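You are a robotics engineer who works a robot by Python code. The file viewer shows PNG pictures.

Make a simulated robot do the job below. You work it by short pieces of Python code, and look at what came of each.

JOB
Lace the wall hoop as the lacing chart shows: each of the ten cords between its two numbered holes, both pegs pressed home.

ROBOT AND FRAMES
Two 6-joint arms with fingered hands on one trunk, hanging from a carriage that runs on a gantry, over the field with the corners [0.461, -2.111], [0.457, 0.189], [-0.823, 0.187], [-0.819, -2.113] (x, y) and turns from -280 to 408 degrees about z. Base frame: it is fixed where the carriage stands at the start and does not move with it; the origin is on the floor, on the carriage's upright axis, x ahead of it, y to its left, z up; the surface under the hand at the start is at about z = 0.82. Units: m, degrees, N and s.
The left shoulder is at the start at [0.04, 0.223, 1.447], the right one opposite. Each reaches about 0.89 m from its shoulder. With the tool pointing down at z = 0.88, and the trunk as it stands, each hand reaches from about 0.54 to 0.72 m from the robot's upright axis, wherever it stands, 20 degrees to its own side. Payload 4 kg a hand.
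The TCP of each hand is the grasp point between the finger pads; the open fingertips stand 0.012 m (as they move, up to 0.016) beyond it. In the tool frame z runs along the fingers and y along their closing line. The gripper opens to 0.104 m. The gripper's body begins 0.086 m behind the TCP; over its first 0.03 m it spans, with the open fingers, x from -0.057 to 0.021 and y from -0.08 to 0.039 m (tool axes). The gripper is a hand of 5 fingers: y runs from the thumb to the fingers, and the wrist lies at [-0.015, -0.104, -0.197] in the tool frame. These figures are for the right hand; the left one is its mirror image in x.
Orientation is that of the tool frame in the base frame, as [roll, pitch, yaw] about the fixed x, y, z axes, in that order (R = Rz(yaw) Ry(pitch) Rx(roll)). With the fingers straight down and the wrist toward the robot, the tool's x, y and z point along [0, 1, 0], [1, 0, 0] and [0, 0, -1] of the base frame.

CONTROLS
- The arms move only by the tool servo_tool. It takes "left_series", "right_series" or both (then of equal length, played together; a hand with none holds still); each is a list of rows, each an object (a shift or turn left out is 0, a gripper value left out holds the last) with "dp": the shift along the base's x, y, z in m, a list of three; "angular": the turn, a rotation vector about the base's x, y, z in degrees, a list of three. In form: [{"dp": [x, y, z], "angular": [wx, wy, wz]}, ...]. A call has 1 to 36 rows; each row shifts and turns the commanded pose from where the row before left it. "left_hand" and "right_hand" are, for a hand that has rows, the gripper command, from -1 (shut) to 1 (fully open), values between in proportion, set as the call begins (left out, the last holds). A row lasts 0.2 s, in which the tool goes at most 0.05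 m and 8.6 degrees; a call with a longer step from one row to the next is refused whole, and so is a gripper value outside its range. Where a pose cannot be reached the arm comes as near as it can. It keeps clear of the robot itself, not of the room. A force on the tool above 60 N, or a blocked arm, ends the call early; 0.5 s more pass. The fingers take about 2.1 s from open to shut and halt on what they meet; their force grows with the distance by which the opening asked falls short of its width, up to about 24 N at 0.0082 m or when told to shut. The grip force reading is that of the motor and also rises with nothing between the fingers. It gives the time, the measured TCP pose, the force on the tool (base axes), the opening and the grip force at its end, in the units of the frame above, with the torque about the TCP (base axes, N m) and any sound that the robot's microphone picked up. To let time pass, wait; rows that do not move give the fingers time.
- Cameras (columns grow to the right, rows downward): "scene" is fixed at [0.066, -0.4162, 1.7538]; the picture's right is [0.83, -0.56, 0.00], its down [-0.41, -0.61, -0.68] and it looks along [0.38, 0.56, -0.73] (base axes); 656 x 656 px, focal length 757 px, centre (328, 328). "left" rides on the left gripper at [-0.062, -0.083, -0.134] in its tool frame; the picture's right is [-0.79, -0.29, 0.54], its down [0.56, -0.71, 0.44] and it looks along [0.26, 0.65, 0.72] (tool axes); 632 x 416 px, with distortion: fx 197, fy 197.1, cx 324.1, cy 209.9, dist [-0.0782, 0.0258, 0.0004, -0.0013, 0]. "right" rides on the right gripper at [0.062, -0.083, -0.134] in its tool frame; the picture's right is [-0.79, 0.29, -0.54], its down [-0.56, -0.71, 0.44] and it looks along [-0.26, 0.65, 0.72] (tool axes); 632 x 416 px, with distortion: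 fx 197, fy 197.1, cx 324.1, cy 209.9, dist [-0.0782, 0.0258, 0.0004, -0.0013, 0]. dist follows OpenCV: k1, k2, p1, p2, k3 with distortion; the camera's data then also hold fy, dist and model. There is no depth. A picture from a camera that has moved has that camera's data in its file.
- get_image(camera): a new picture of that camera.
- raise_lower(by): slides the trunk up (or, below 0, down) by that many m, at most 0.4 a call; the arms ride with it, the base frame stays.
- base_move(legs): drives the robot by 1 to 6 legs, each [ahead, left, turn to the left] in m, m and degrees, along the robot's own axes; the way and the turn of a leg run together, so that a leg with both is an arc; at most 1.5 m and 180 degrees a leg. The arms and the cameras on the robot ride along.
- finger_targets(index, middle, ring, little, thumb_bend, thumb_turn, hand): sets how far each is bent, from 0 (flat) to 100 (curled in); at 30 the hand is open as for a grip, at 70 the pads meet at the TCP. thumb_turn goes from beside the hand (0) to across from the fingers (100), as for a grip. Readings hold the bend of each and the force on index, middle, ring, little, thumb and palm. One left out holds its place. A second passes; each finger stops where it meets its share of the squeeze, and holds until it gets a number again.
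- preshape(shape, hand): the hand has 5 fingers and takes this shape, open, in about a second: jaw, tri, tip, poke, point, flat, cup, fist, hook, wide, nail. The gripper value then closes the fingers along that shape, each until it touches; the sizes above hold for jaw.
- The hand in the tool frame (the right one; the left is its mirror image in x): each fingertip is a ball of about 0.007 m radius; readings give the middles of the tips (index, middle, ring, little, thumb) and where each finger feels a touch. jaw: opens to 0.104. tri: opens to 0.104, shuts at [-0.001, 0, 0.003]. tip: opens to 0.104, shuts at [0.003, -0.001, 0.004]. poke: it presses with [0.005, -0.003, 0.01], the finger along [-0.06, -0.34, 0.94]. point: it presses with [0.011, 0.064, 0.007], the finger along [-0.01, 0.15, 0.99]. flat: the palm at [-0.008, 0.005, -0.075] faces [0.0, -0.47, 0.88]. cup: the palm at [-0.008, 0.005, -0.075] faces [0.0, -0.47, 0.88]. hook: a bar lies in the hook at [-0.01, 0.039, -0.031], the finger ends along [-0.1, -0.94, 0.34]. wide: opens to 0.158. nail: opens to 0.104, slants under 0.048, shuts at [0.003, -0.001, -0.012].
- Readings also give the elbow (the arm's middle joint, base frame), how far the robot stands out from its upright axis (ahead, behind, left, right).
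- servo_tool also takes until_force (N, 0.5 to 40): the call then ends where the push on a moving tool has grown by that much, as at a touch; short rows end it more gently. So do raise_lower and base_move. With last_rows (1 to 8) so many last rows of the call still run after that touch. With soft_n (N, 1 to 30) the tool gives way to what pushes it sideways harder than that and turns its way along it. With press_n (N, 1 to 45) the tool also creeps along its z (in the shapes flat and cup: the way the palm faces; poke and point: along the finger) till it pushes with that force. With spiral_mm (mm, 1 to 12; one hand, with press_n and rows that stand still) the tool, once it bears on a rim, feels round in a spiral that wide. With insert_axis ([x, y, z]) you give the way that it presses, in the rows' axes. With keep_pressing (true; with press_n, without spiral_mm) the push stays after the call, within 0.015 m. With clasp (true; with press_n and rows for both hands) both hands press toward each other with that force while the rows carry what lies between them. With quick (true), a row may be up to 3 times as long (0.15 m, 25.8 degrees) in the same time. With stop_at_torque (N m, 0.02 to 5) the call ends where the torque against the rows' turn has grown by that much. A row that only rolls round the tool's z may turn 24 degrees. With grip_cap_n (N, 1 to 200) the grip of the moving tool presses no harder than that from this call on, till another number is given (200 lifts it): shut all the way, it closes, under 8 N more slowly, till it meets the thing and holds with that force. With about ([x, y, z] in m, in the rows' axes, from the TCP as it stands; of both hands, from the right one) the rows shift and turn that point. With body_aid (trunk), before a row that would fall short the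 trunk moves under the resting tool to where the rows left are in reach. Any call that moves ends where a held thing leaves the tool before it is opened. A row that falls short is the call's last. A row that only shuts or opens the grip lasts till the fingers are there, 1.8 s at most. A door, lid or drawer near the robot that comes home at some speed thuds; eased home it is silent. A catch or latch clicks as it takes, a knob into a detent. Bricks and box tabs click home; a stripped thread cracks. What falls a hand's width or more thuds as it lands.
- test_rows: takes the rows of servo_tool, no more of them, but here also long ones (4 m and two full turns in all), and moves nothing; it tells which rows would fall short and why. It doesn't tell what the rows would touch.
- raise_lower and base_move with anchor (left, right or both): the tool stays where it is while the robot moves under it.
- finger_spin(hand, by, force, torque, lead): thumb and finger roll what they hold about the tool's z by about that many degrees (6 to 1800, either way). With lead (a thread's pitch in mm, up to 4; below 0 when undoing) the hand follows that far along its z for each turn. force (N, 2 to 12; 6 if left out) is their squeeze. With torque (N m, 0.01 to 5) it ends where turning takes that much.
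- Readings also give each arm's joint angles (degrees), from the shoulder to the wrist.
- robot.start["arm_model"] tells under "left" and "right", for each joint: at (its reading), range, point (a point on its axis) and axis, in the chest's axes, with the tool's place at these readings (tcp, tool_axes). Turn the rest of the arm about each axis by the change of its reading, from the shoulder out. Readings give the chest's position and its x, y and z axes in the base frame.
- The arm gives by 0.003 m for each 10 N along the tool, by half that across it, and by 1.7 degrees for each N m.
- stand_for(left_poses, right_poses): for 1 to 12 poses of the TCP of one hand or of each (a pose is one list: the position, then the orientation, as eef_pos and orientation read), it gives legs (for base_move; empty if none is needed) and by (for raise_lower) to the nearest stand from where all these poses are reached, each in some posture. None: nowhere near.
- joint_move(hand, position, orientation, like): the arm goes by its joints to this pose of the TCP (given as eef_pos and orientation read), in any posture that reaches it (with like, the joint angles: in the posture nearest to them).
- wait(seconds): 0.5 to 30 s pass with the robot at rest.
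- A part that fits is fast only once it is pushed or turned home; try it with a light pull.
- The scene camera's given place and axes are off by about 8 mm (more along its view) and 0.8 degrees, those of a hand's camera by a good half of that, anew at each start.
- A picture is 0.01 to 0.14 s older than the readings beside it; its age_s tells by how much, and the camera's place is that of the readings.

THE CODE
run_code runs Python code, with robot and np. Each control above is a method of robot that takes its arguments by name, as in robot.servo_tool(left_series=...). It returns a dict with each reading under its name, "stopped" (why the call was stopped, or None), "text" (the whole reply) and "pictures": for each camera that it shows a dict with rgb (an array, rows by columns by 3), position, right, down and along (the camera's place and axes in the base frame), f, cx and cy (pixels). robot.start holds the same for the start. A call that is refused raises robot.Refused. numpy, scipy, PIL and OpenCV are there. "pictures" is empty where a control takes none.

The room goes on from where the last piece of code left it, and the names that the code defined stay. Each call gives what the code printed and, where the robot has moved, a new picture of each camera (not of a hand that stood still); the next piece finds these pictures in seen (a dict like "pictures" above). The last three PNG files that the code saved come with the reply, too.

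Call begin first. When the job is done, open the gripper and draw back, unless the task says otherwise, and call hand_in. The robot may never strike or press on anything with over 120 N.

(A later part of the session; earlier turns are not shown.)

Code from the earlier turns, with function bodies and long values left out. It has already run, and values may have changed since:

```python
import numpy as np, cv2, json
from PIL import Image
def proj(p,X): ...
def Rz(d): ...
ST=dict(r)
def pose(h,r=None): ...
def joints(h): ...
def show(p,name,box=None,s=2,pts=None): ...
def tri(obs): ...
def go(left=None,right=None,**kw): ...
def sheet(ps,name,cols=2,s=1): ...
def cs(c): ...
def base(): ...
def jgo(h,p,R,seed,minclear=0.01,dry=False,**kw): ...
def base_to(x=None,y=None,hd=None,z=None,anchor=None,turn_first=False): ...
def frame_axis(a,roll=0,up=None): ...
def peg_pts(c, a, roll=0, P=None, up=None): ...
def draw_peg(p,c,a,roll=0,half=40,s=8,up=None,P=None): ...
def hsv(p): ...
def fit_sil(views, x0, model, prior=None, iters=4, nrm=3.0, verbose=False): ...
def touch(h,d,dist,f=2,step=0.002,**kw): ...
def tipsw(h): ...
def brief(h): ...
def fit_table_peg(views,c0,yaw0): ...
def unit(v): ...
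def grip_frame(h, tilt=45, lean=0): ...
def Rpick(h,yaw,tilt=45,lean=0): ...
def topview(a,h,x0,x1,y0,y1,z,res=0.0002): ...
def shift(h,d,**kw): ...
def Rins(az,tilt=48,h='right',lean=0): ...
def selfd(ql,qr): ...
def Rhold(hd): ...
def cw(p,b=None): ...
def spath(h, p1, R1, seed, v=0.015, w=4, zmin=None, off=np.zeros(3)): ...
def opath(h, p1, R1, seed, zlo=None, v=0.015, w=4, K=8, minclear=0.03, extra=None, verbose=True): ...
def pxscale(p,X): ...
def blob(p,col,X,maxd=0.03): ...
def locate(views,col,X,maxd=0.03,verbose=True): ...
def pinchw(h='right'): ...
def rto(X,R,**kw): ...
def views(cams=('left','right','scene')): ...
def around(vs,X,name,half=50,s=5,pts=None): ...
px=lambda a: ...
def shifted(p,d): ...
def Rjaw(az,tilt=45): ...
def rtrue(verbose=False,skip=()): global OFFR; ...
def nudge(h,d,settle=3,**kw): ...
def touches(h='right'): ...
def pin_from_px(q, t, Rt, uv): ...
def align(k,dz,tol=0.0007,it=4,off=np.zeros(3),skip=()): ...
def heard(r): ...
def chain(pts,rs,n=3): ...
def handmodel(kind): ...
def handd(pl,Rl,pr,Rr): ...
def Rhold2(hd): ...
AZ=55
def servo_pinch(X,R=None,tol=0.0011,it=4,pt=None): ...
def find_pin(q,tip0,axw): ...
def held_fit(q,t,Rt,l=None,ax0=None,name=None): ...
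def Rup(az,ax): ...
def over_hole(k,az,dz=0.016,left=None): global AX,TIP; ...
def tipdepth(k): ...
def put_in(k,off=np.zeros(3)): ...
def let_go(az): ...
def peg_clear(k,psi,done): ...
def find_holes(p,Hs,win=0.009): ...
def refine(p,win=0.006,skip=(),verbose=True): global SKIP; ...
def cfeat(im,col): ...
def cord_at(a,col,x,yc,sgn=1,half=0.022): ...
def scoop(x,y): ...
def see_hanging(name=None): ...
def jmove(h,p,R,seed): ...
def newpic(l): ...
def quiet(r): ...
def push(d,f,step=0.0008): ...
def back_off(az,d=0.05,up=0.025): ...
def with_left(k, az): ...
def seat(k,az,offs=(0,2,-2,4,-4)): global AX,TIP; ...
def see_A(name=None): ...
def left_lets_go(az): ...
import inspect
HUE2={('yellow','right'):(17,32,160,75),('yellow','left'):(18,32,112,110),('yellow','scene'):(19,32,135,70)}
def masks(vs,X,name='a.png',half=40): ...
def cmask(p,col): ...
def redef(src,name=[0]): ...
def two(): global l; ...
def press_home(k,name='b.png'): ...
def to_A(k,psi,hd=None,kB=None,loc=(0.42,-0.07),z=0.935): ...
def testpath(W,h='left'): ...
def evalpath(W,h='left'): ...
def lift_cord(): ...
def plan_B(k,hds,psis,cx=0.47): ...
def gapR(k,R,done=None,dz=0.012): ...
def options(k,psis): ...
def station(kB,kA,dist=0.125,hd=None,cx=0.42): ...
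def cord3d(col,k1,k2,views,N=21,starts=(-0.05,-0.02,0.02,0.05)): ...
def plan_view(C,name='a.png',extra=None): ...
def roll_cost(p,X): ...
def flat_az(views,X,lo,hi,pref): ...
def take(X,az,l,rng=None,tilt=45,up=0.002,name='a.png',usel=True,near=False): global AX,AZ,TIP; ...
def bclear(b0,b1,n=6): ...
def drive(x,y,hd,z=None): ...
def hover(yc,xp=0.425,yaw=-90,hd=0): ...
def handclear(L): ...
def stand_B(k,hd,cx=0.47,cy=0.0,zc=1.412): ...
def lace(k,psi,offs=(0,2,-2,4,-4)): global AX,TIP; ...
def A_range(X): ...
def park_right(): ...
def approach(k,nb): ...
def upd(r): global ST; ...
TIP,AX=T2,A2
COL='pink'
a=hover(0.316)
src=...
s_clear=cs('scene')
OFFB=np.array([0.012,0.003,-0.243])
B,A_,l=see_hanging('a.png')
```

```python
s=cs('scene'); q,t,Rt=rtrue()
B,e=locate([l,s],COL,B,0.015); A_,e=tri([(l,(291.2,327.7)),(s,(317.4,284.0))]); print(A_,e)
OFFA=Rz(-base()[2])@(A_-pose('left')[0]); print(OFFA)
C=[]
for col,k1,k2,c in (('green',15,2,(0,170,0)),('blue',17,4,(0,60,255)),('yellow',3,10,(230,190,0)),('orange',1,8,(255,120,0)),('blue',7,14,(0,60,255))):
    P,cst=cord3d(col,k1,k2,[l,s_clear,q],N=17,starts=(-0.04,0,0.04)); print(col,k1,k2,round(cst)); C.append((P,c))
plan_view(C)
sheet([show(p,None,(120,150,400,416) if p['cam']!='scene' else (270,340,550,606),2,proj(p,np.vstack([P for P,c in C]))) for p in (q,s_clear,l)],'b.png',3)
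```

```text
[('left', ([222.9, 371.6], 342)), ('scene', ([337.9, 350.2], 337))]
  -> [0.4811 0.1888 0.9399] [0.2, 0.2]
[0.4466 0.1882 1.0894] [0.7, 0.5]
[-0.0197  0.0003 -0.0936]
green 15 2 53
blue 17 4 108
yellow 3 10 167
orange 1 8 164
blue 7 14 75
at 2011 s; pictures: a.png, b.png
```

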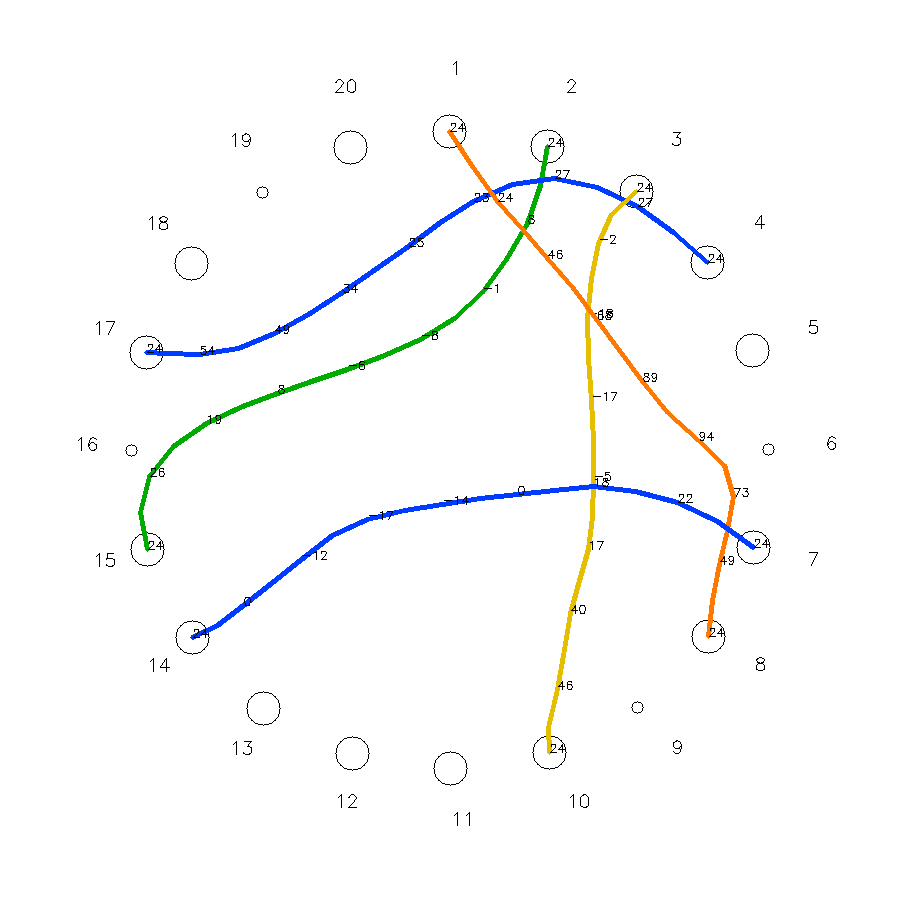

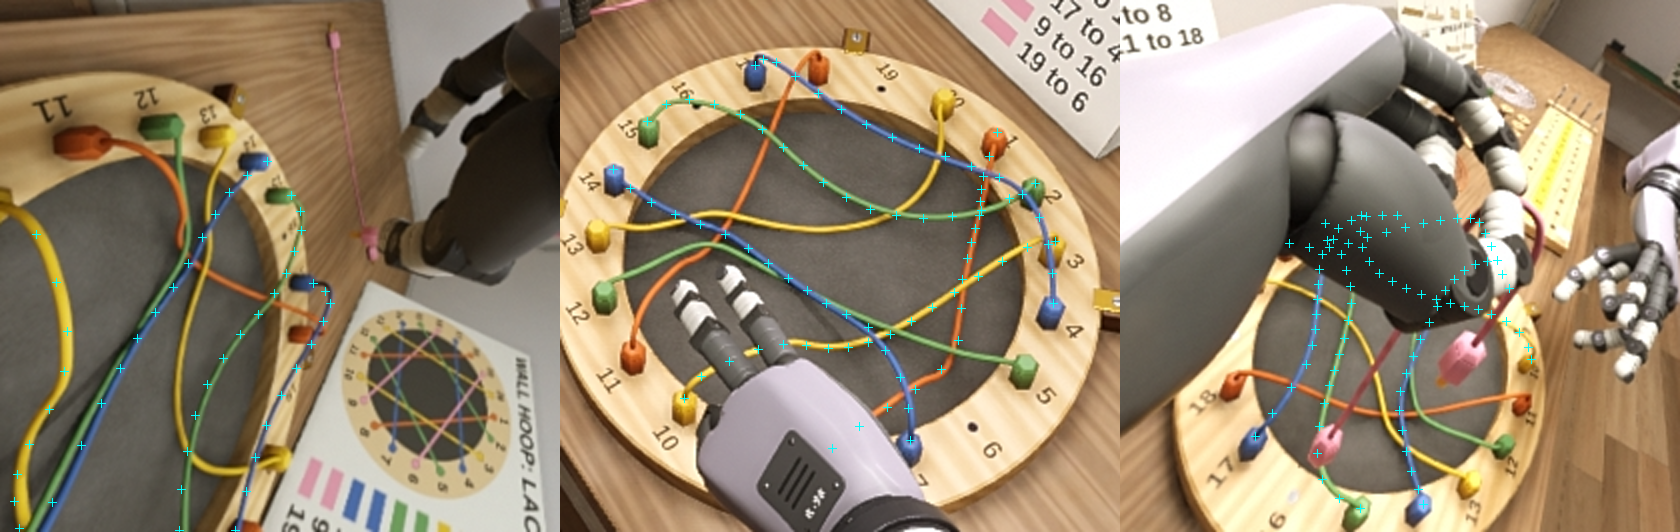

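```python
hd=base()[2]
try: take(B,hd+35,l,rng=(hd+20,hd+70),usel=False)
finally: masks([newpic(l),rtrue()[0]],B,'b.png')
options(16,(16,20,24,28,32))
```

```text
peg [0.4809 0.1895 0.9394] moved mm [-0.2  0.6 -0.4] [('left', 336), ('right', 424)]
   right [1.57 1.71 2.58 4.12 4.65 4.2  3.57 2.82 2.   1.3  1.   1.16]
   corner at 50 -> approach 44.0
  peg [0.4811 0.1894 0.9398] moved mm [ 0.1 -0.   0.4] [('left', 346), ('right', 453)]
  hand gap 0.118
  servo err mm [ 0.1 -0.1  0.1] steps 1
  peg off by px 1.5269058507503868
  grip [12.6, 0.1, 0.0, 0.0, 12.6, 0.0] [0.0075, 0.0115, 0.0021] [0.0007, -0.0117, 0.0052] 0.0096
  held: pin score 0.64 edges [13] cost 0.30 axis [-0.106  0.006 -0.994] grip-centre mm [ 2.6 -0.3  2.5]
16 True [  -3.   -8.   72. -117.   49.   30.] 0 gap 0.0116 clear 0.030 hoop
20 True [  -1.   -7.   71. -116.   52.   28.] 1 gap 0.0143 clear 0.030 hoop
24 True [   1.   -6.   69. -116.   56.   26.] 2 gap 0.0121 clear 0.030 hoop
28 True [   3.   -5.   67. -115.   60.   25.] 3 gap 0.0103 clear 0.030 hoop
32 True [   5.   -4.   65. -115.   63.   23.] 4 gap 0.0089 clear 0.030 hoop
at 2033 s; pictures: scene, right, a.png, b.png
```

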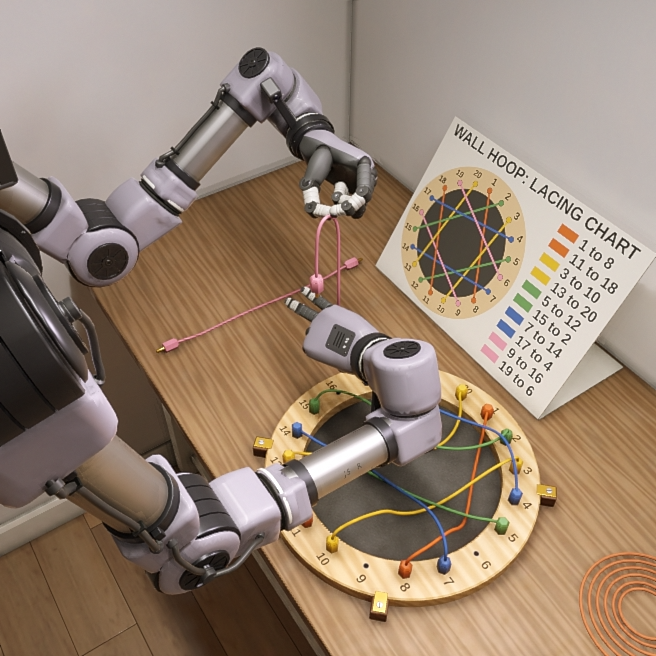

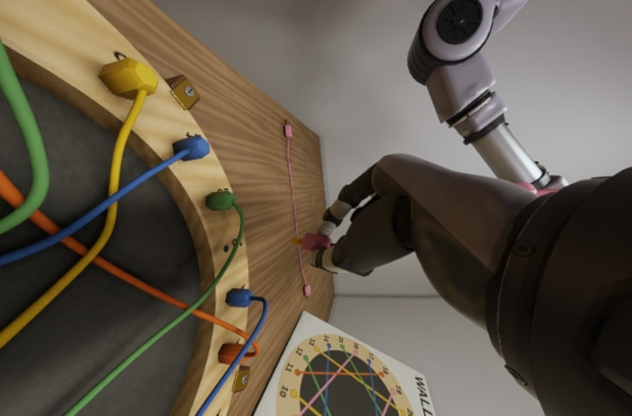

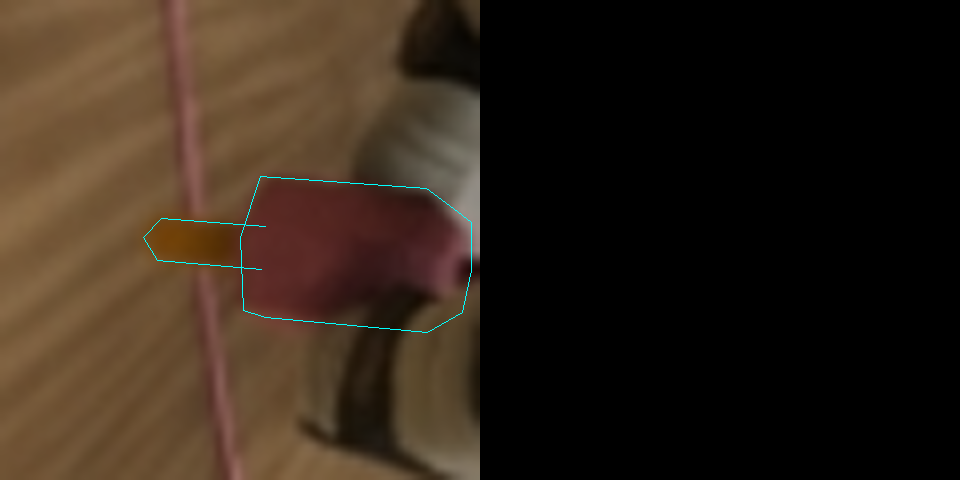

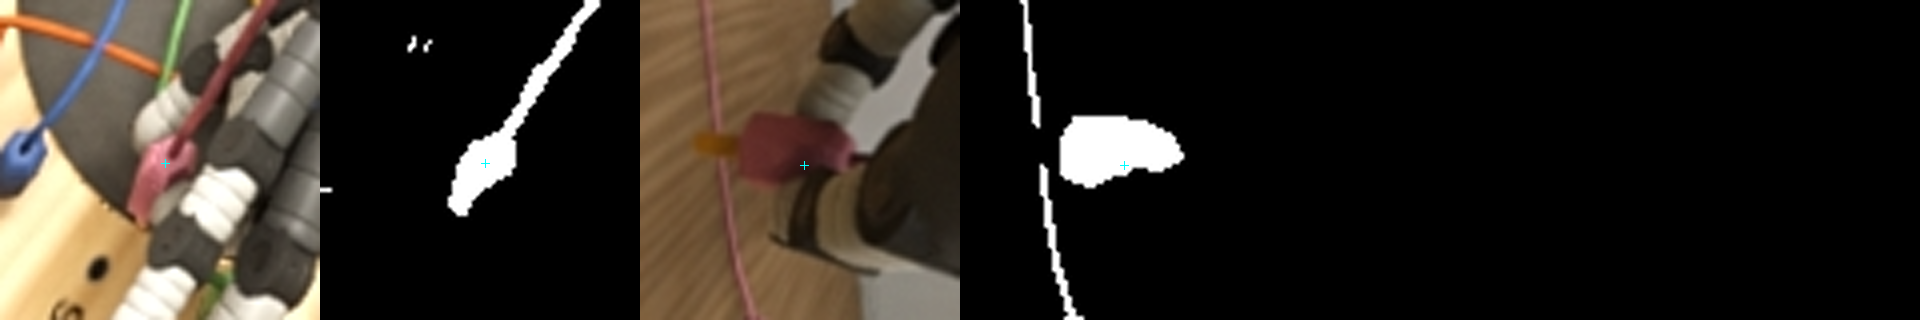

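```python
with_left(16,26)
approach(16,[15,16,17,19])
```

```text
right holes [16, 19] shift [ 1.1 -1.4 -1.6] res 0.04
  held: pin score 0.48 edges [14] cost 0.53 axis [ 0.048  0.061 -0.997] grip-centre mm [ 2.1 -0.6  2.2]
  tip-hole mm [ 1.2  1.  18. ] [   0.   -5.   76. -119.   61.   32.]
  servo err mm [ 0.2 -0.5  0.6] steps 2
  right holes [16, 19] shift [ 1.  -3.3 -1. ] res 0.04
  right holes [16, 19] shift [ 1.5 -2.1 -1.1] res 0.02
[-0.9 -0.6  6.8] [-0.01, -0.26, 0.18]
at 2041 s; pictures: scene, right, left, a.png
```

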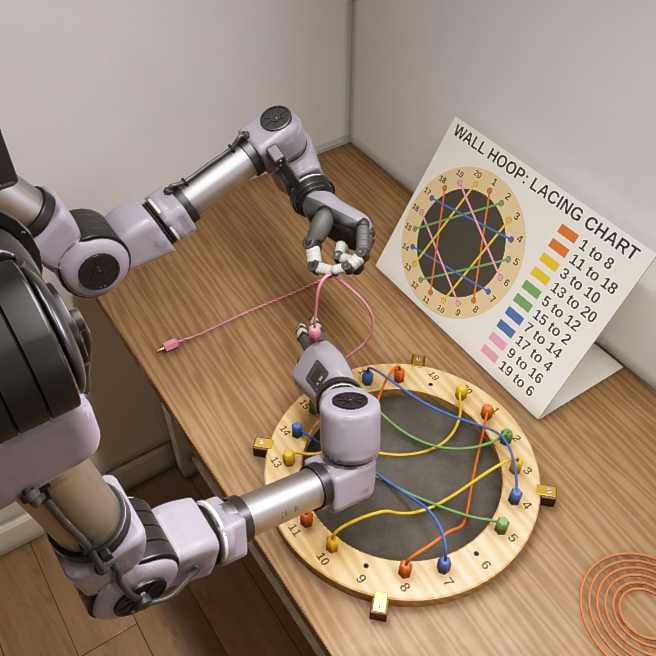

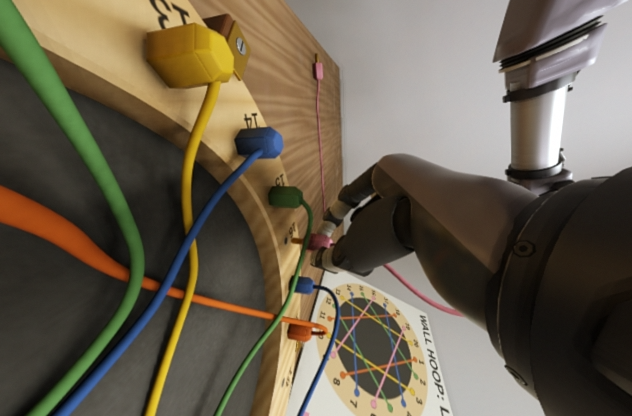

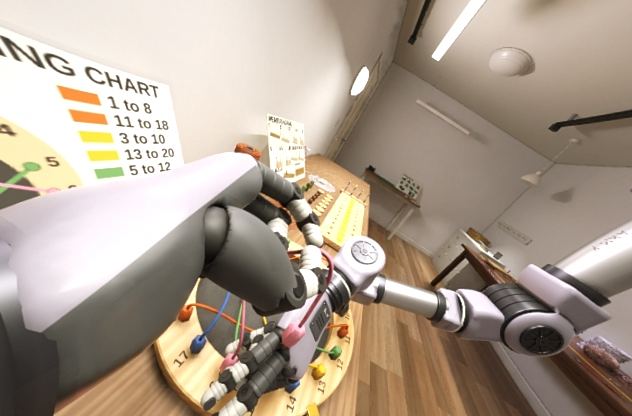

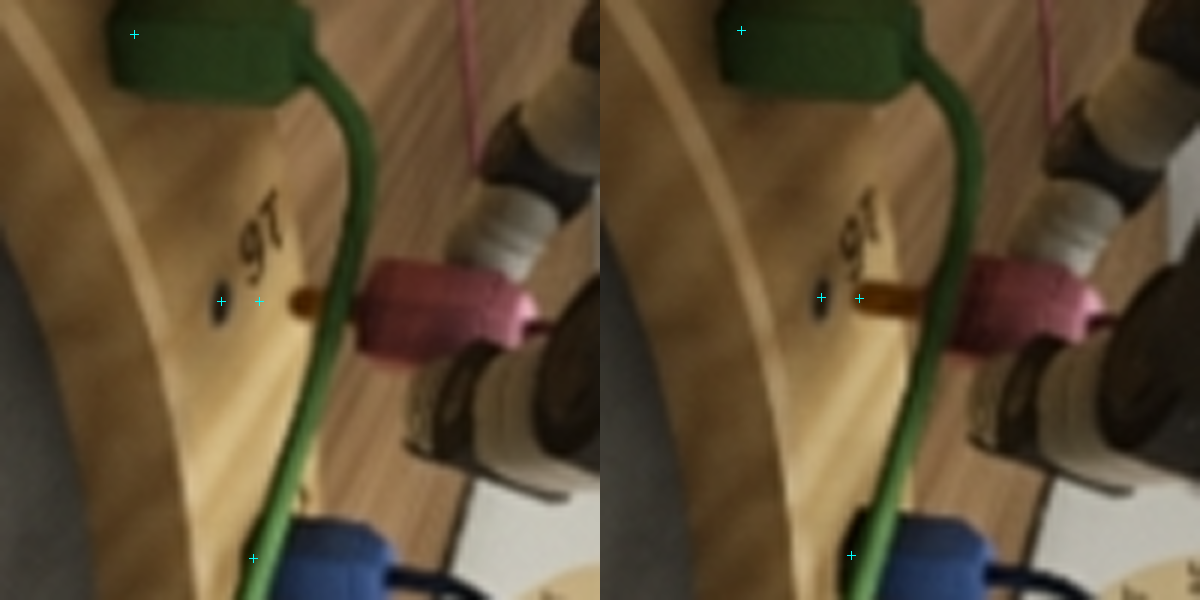

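```python
q,t,Rt=rtrue(); T2,A2,sc=held_fit(q,t,Rt,None); print((Rt@(T2-TIP)*1000).round(1)); TIP,AX=T2,A2
sn=seat(16,26,(-1,-3,1,3,-5,5))
if not sn: sn=press_home(16,'a.png')
print(sn)
```

```text
held: pin score 0.67 edges [19] cost 0.12 axis [-0.043  0.006 -0.999] grip-centre mm [ 1.6 -0.7  2.3]
[-1.6 -1.6 -0.2]
  servo err mm [-0.   0.3 -0.6] steps 1
  offset -1 push [ 0.3 -0.1  0. ] [0.2, 0.5, 1.7] []
  held: pin score 0.68 edges [18] cost 0.12 axis [-0.041  0.001 -0.999] grip-centre mm [ 1.8 -1.   2.4]
  servo err mm [-0.   0.7  0.3] steps 2
  offset -3 push [-2.3 -2.3 -7.3] [-1.0, -0.2, 2.3] []
    [ -2.4  -2.3 -10.4] [-0.63  1.23  7.89] []
  end [ -2.4  -2.2 -10.4] [-0.63  1.23  7.89] no snap
  open [0.0083, 0.0243, 0.0041] [0.0003, -0.0222, 0.0031] [0.0, 0.0, 0.1, 0.1, 0.0, 0.1] [-0.2, -1.0, 0.5]
  servo err mm [-0.2  0.7 -0.4] steps 3
  closed [0.0058, 0.0056, 0.0031] [-0.0007, -0.0083, 0.0034] [0.0, 0.0, 0.0, 0.0, 0.1, 0.0]
  push [ 0.7 -0.  38.5] [-1.5, 0.7, 2.6] []
    [ 0.3 -0.5 37.2] [0.32 0.52 5.75] [] [0.0, 0.0, 0.1, 0.0, 0.0, 0.1]
    [ 0.9 -0.3 36.2] [-0.64  0.32  7.51] [] [0.1, 0.1, 0.0, 0.0, 0.1, 0.0]
    [ 0.3 -1.4 32.6] [-0.22  0.19  5.43] [] [1.6, 0.0, 0.0, 0.0, 0.0, 0.0]
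   [sound] ['heard: snap']
    [ 2.  -0.4 32.2] [ 0.72 -1.05  7.26] ['heard: snap'] [3.8, 0.0, 0.1, 0.1, 0.0, 0.0]
  end [ 1.5 -1.  31.8] [0.69, -1.99, 5.79]
STOPPED: stopped in row 1 (right hand): the held thing left the tool; the commanded pose is now the measured one
True
at 2085 s; pictures: scene, right, c.png, b.png, a.png
```

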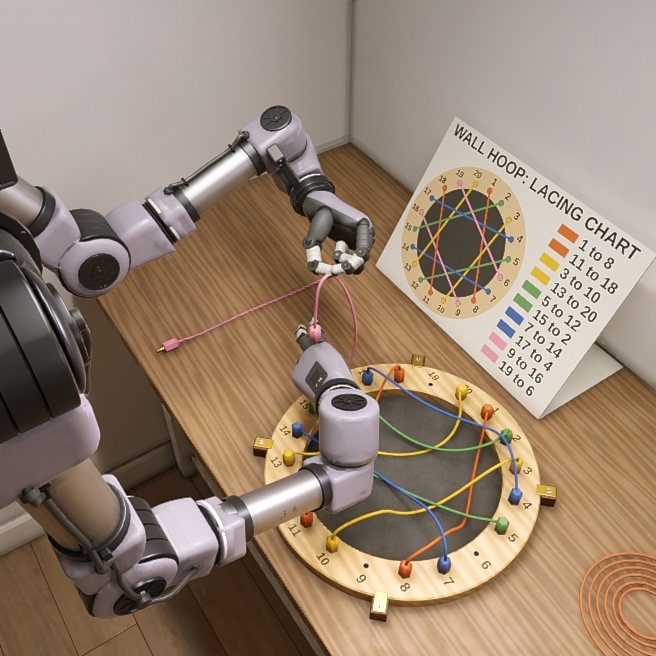

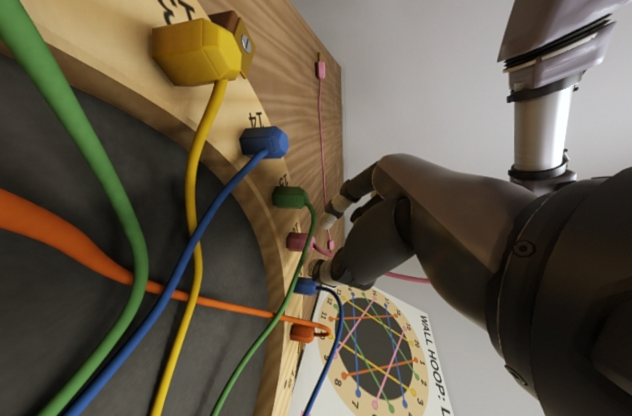

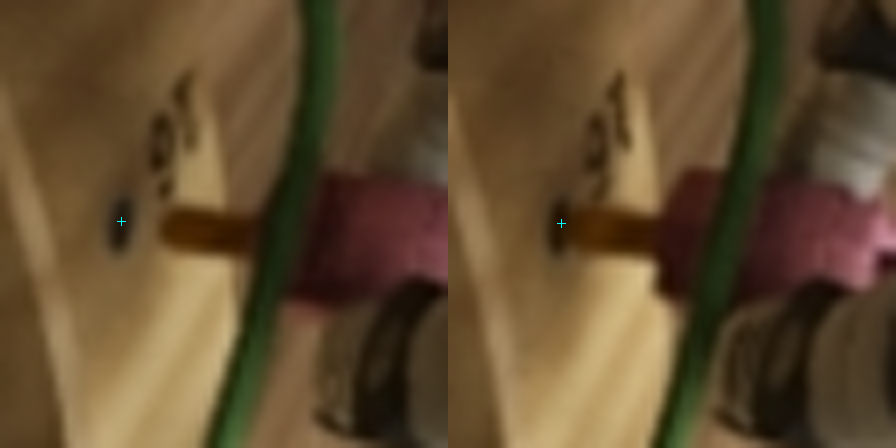

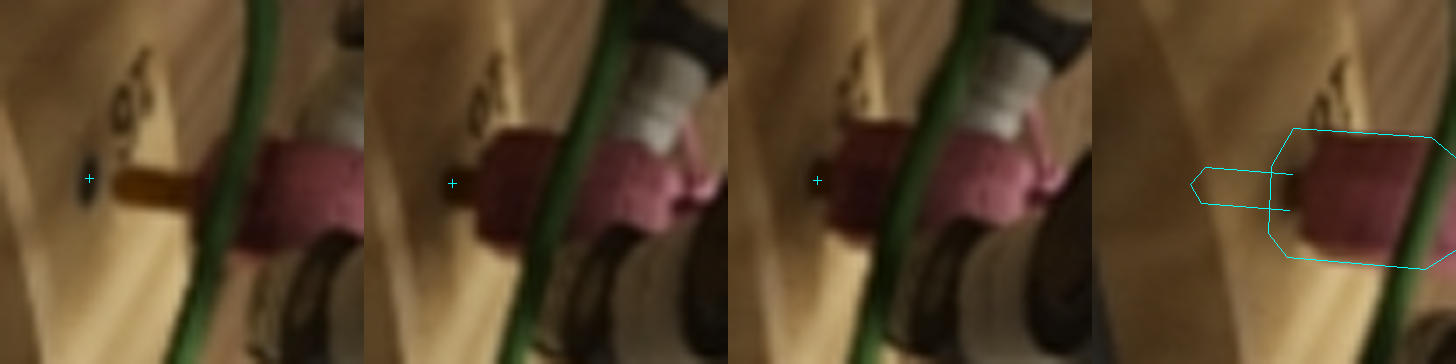

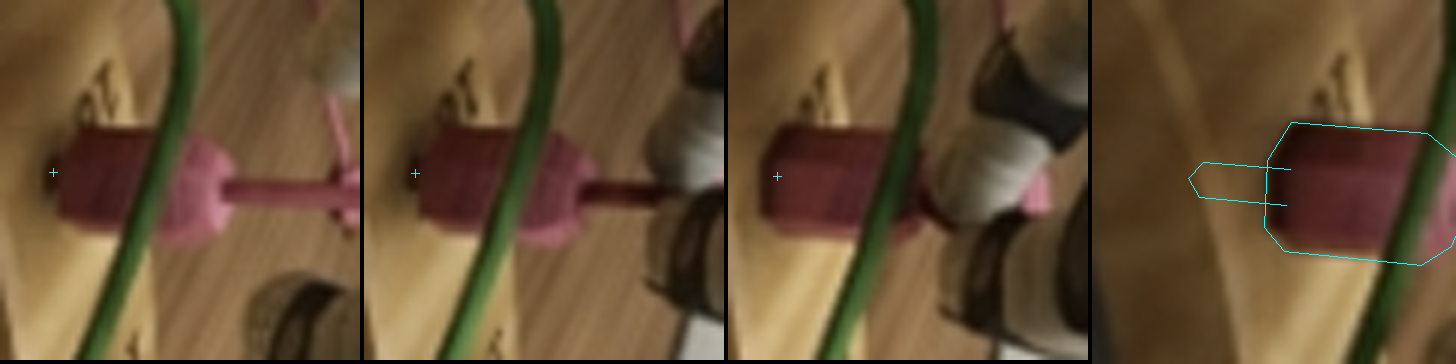

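```python
shift('right',[0,0,0.015],v=0.006,settle=0); back_off(26,d=0.06,up=0.025)
station(16,9,hd=0)
A_,l,n=see_A('c.png')
```

```text
OFF right [ 0.0029  0.0004 -0.0016] [-0.1 -0.   0.1] []
   via [0.012 0.093 1.   ] clear 0.184 hoop cord span 0.097
   via [0.012 0.093 0.   ] clear 0.181 hoop cord span 0.105
   via [0.013 0.183 0.   ] clear 0.187 chart cord span 0.033
base [ 0.0119  0.0894 -0.      1.4132]
OFF left [-0.0018 -0.0031 -0.0004] [-0.1 -0.1  0.1] []
  left [0.4301 0.0834 1.0363] [  17.   -4.   85.   79. -101.   -9.]
  A [0.412  0.0862 0.9431] offset [-0.0181  0.0028 -0.0932] [('left', 0.3), ('scene', 0.5)]
at 2100 s; pictures: scene, right, left, c.png
```

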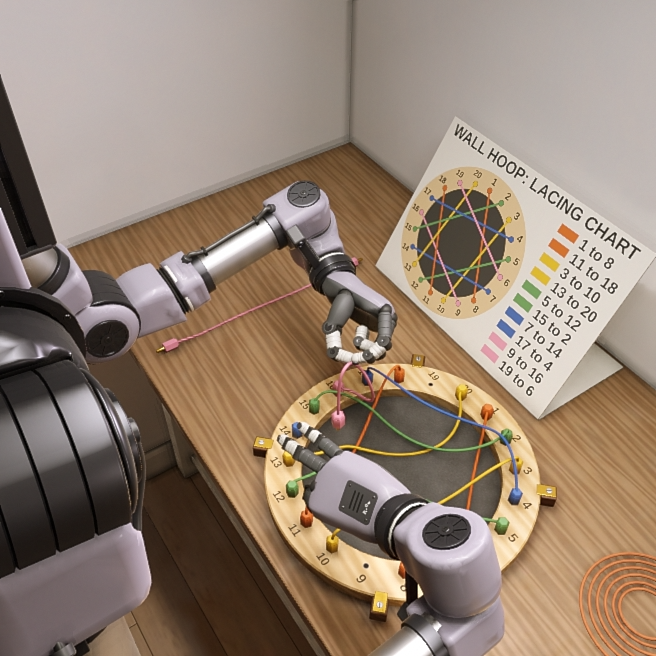

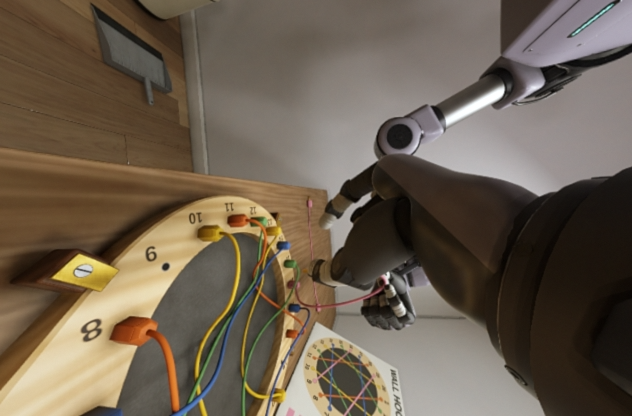

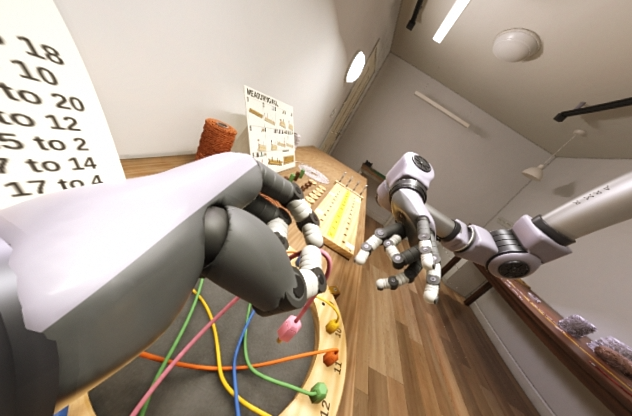

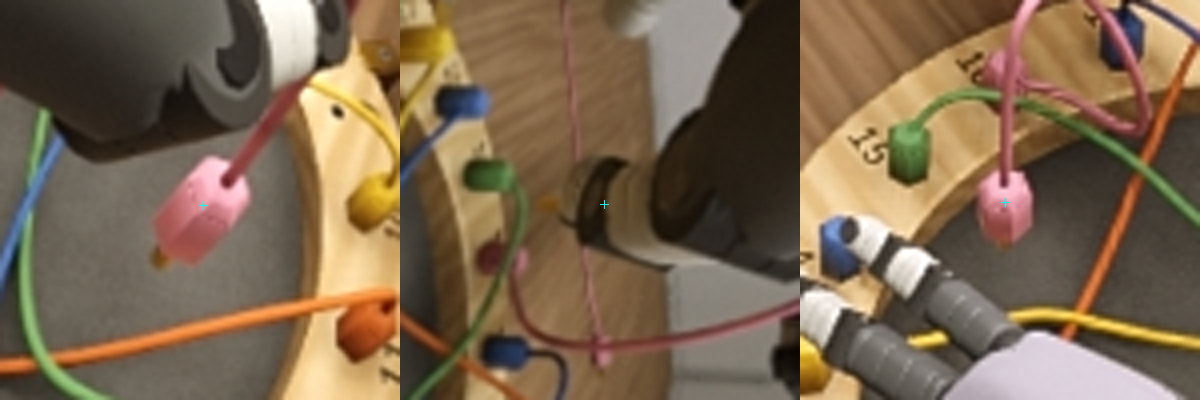

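```python
rng=A_range(A_)
take(A_,base()[2]+52,l,rng=rng)
for psi in (30,34,38,42,46): print(psi,round(gapR(9,Rup(psi,AX)),4))
```

```text
open directions [37. 40. 43. 46. 49. 52. 55. 58. 61. 64. 67. 70. 73. 76.]
OFF right [ 0.0022  0.0025 -0.0014] [ 0.1 -0.  -0.1] []
  peg [0.4109 0.0857 0.9421] moved mm [-1.1 -0.5 -1. ] [('left', 397), ('right', 369)]
   left [1.   2.24 2.37 2.4  2.46 2.35 3.03 4.25 5.54 6.55 4.38 1.36]
   right [2.44 1.64 1.28 1.03 1.   1.32 2.59 4.44 5.13 3.88 2.82 2.38]
   corner at 0 -> approach 54.0
  hand gap 0.016
  servo err mm [0.3 0.7 0. ] steps 3
  peg off by px 1.317914438093637
  grip [0.1, 0.1, 0.0, 0.0, 0.0, 0.1] [0.0049, -0.0107, -0.0191] [-0.0016, -0.0155, 0.0047] 0.0089
  held: pin score 0.62 edges [19, 6] cost 0.62 axis [ 0.014  0.044 -0.999] grip-centre mm [ 8.7 -1.3  2.1]
Traceback (most recent call last):
  File "code194", line 2, in <module>
    take(A_,base()[2]+52,l,rng=rng)
    ~~~~^^^^^^^^^^^^^^^^^^^^^^^^^^^
  File "code142", line 29, in take
    assert min(ST['right_finger forces'][0],ST['right_finger forces'][4])>5 and sc>0.3 and (Rt@AX)[2]<-0.97
           ^^^^^^^^^^^^^^^^^^^^^^^^^^^^^^^^^^^^^^^^^^^^^^^^^^^^^^^^^^^^^^^^^^^^^^^^^^^^^^^^^^^^^^^^^^^^^^^^
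AssertionError
at 2119 s; pictures: scene, right, a.png
```

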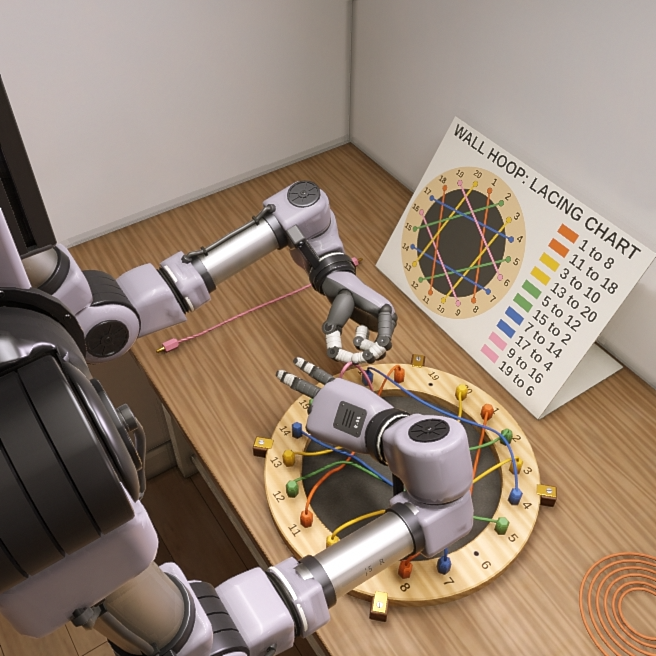

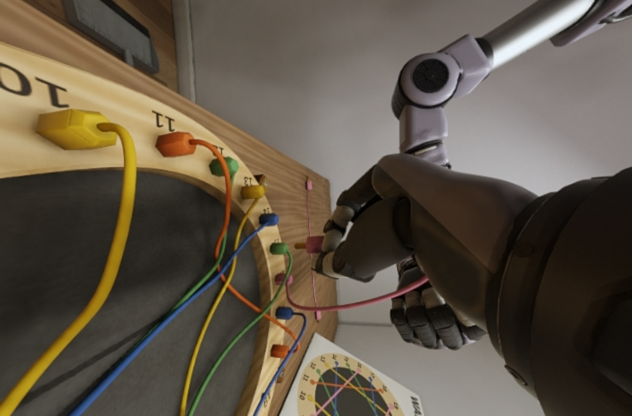

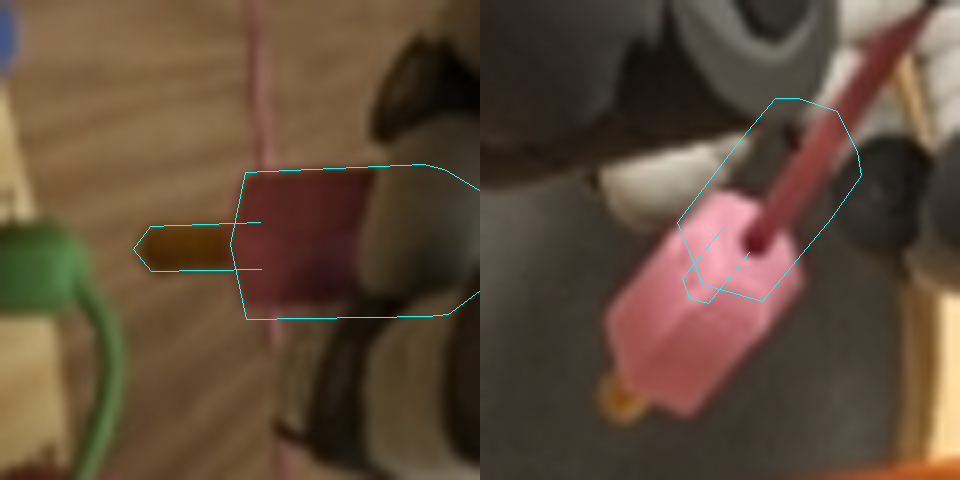

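```python
shift('right',-0.028*(Rz(72)@[1,0,0]),v=0.006)
upd(robot.finger_targets(index=58,thumb_bend=58,hand='right')); upd(robot.wait(seconds=2.0))
A_,l,n=see_A('c.png')
take(A_,72,l,near=True)
for psi in (30,34,38,42,46): print(psi,round(gapR(9,Rup(psi,AX)),4))
```

```text
A [0.4105 0.0854 0.9421] offset [-0.0196  0.002  -0.0941] [('left', 0.5), ('right', 0.6)]
  peg [0.4118 0.0861 0.9422] moved mm [1.3 0.7 0.1] [('left', 392), ('right', 416)]
  hand gap 0.021
  servo err mm [ 0.4  0.9 -0. ] steps 0
  peg off by px 0.9597839704636717
  grip [10.3, 0.0, 0.1, 0.0, 10.4, 0.0] [0.0055, 0.0081, 0.0017] [-0.0003, -0.0156, 0.0049] 0.0102
  held: pin score 0.64 edges [13, 18] cost 0.19 axis [-0.085  0.037 -0.996] grip-centre mm [ 2.7 -0.1  1.9]
30 0.0064
34 0.0081
38 0.0099
42 0.0086
46 0.0066
at 2136 s; pictures: scene, right, c.png, a.png
```

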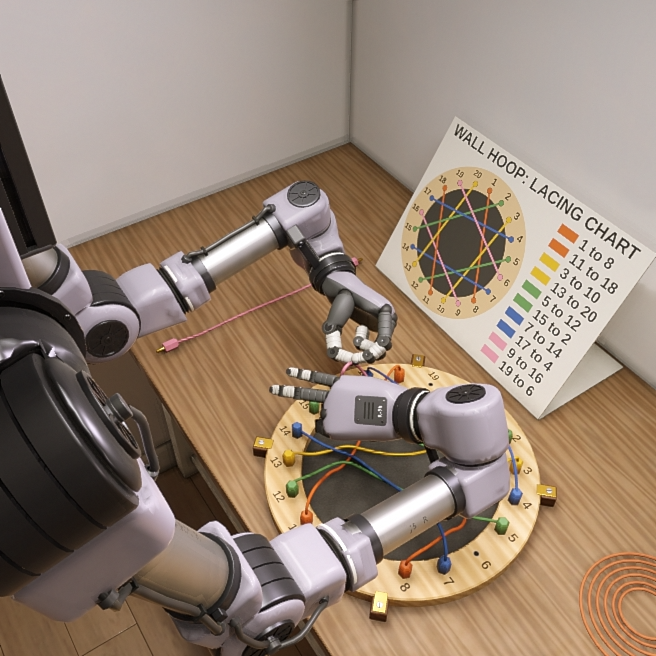

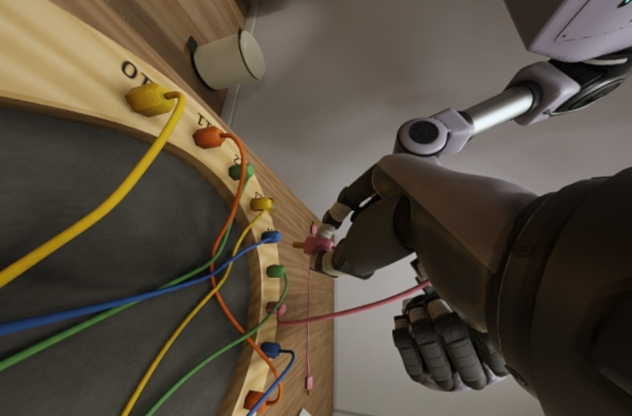

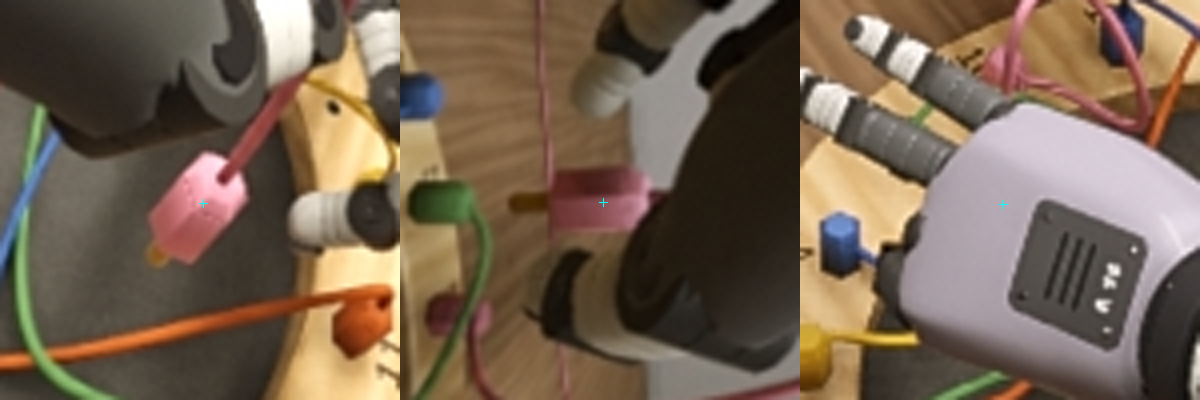

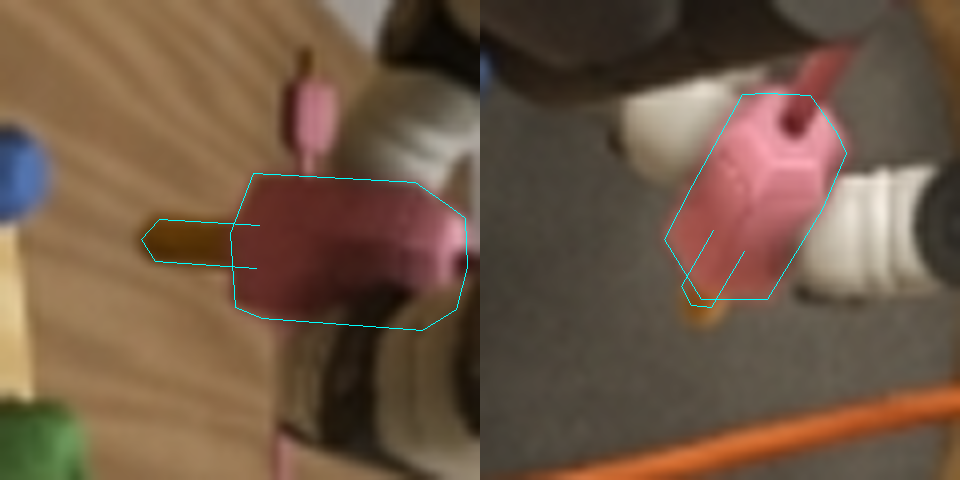

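```python
q,t,Rt=rtrue(); c_=TIP-AX*0.026; AX=unit(AX+Rt.T@(0.06*(Rz(AZ+25)@[1,0,0]))); TIP=c_+AX*0.026
left_lets_go(AZ)
for psi in (30,34,38,42,46): print(psi,round(gapR(9,Rup(psi,AX)),4))
q,t,Rt=to_A(9,38,hd=0,kB=16)
approach(9,[8,9,10])
```

```text
OFF left [-0.0007  0.0036  0.0002] [0. 0. 0.] []
30 0.0059
34 0.0075
38 0.0093
42 0.0085
46 0.0065
  peg after base move [ 0.3603 -0.0518] from other hole 0.269
  peg after base move [ 0.3603 -0.0518] from other hole 0.269
  drive clearance (0.13159480184260475, 'hoop', 17, 'right')
base [-0.0606  0.0172  0.1     1.4132]
  right holes [9] shift [ 2.  -2.  -0.9] res 0.06
  held: pin score 0.65 edges [13] cost 0.23 axis [-0.033 -0.021 -0.999] grip-centre mm [ 2.1 -0.6  1.4]
  tip-hole mm [-1.6 -2.  17.9] [  -2.    7.   84. -117.   77.   36.]
  servo err mm [-0.4  0.2  0.4] steps 3
  right holes [9] shift [ 1.2 -2.  -1.1] res 0.03
  right holes [9] shift [ 2.3 -2.1 -0.8] res 0.07
[-0.3 -1.4  6.2] [0.03, -0.32, 0.12]
at 2159 s; pictures: scene, right, left, a.png
```

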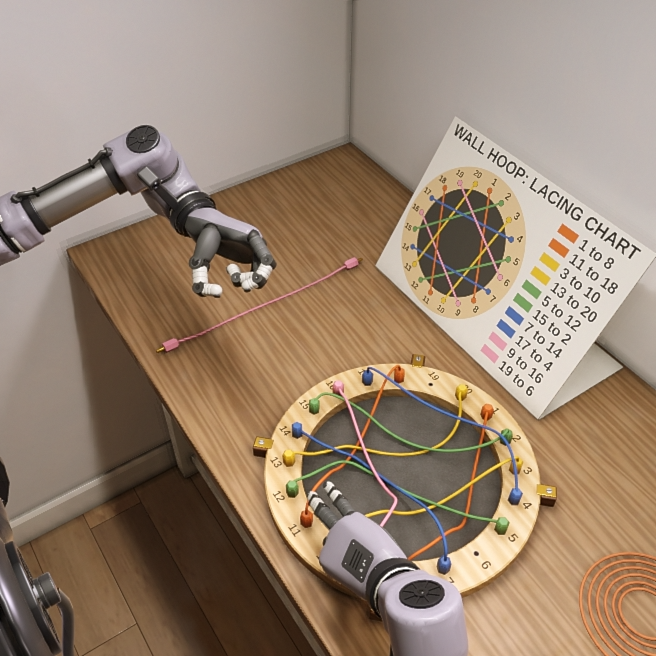

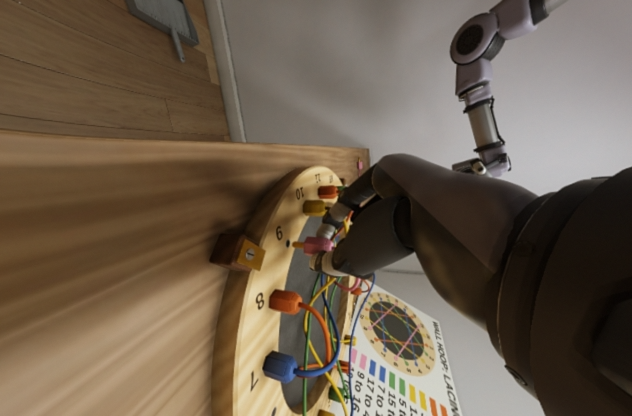

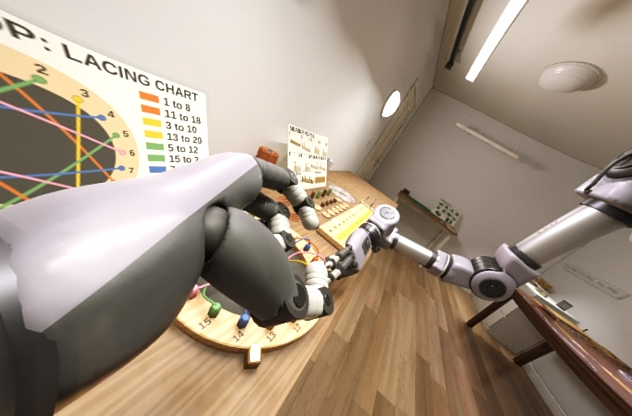

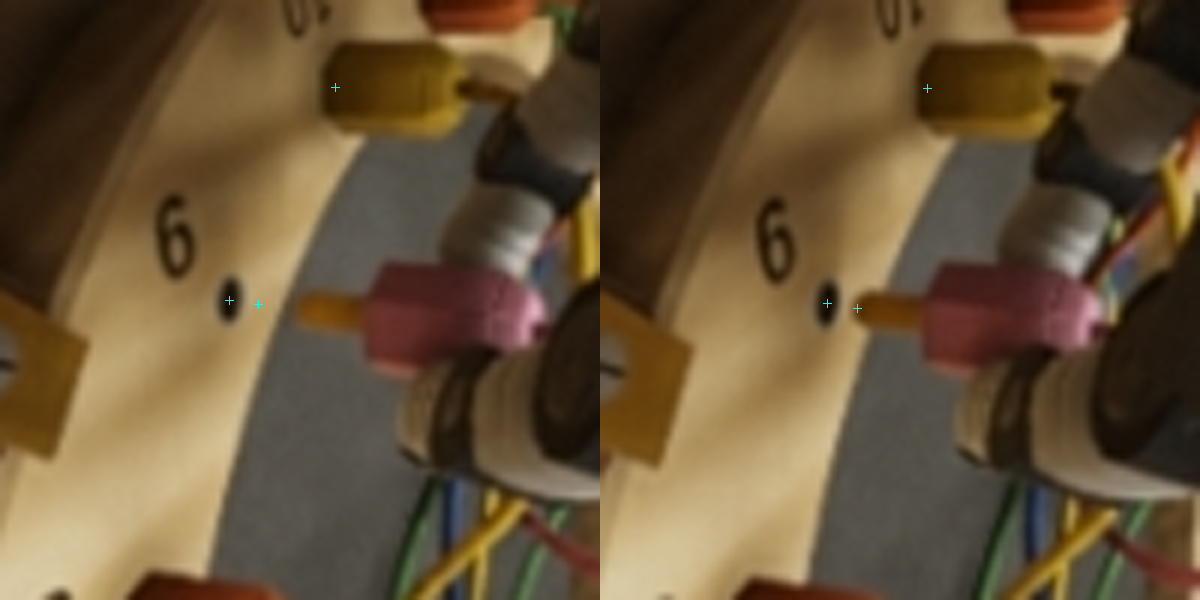

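```python
lace(9,38,(-1,-3,1,3,-5,5))
```

```text
servo err mm [ 0.3  1.4 -0.2] steps 0
  held: pin score 0.66 edges [13] cost 0.18 axis [-0.046 -0.047 -0.998] grip-centre mm [ 1.9 -0.5  1.6]
  tip update mm [-0.2 -0.5 -0.1]
  servo err mm [0.2 0.8 0.4] steps 3
  offset -1 push [ 0.4 -2.1 -8.3] [-1.3, 0.2, 2.7] []
    [  0.2  -2.7 -10.5] [-2.25  0.83  8.05] []
  end [  0.2  -2.7 -10.5] [-2.25  0.83  8.05] no snap
  open [0.0082, 0.0237, 0.0051] [0.0, -0.0225, 0.0024] [0.1, 0.1, 0.1, 0.1, 0.0, 0.1] [0.6, 0.2, -0.5]
  servo err mm [-0.4  0.3 -0.1] steps 2
  closed [0.0062, 0.0052, 0.0027] [0.0002, -0.0075, 0.0025] [0.0, 0.0, 0.0, 0.0, 0.0, 0.0]
  push [ 1.1 -1.5 38.3] [-1.2, -1.0, 2.8] []
    [ 0.1 -0.9 38.8] [-0.06 -0.25  4.81] [] [0.1, 0.0, 0.0, 0.1, 0.0, 0.1]
    [ 0.2 -0.  37.9] [0.01 0.11 6.6 ] [] [0.1, 0.1, 0.0, 0.1, 0.1, 0.1]
    [-1.1 -1.6 32.7] [-1.07  0.95  5.07] [] [10.5, 0.0, 0.1, 0.1, 8.5, 0.1]
    [ 0.5 -1.3 31.6] [-1.16  0.14  7.32] [] [9.0, 0.1, 0.1, 0.0, 7.6, 0.0]
    [ 0.3 -1.1 30. ] [-0.77  0.25  7.15] [] [9.0, 0.1, 0.0, 0.0, 8.3, 0.0]
   [sound] ['heard: snap']
    [-0.2 -0.4 28. ] [-0.86 -0.51  6.13] ['heard: snap'] [8.5, 0.0, 0.0, 0.0, 8.2, 0.0]
  end [-0.4 -0.1 27.8] [-0.54, -0.99, 7.42]
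STOPPED: stopped in row 4 (right hand): the held thing left the tool; the commanded pose is now the measured one
HOME 9
at 2196 s; pictures: scene, right, b.png, a.png
```

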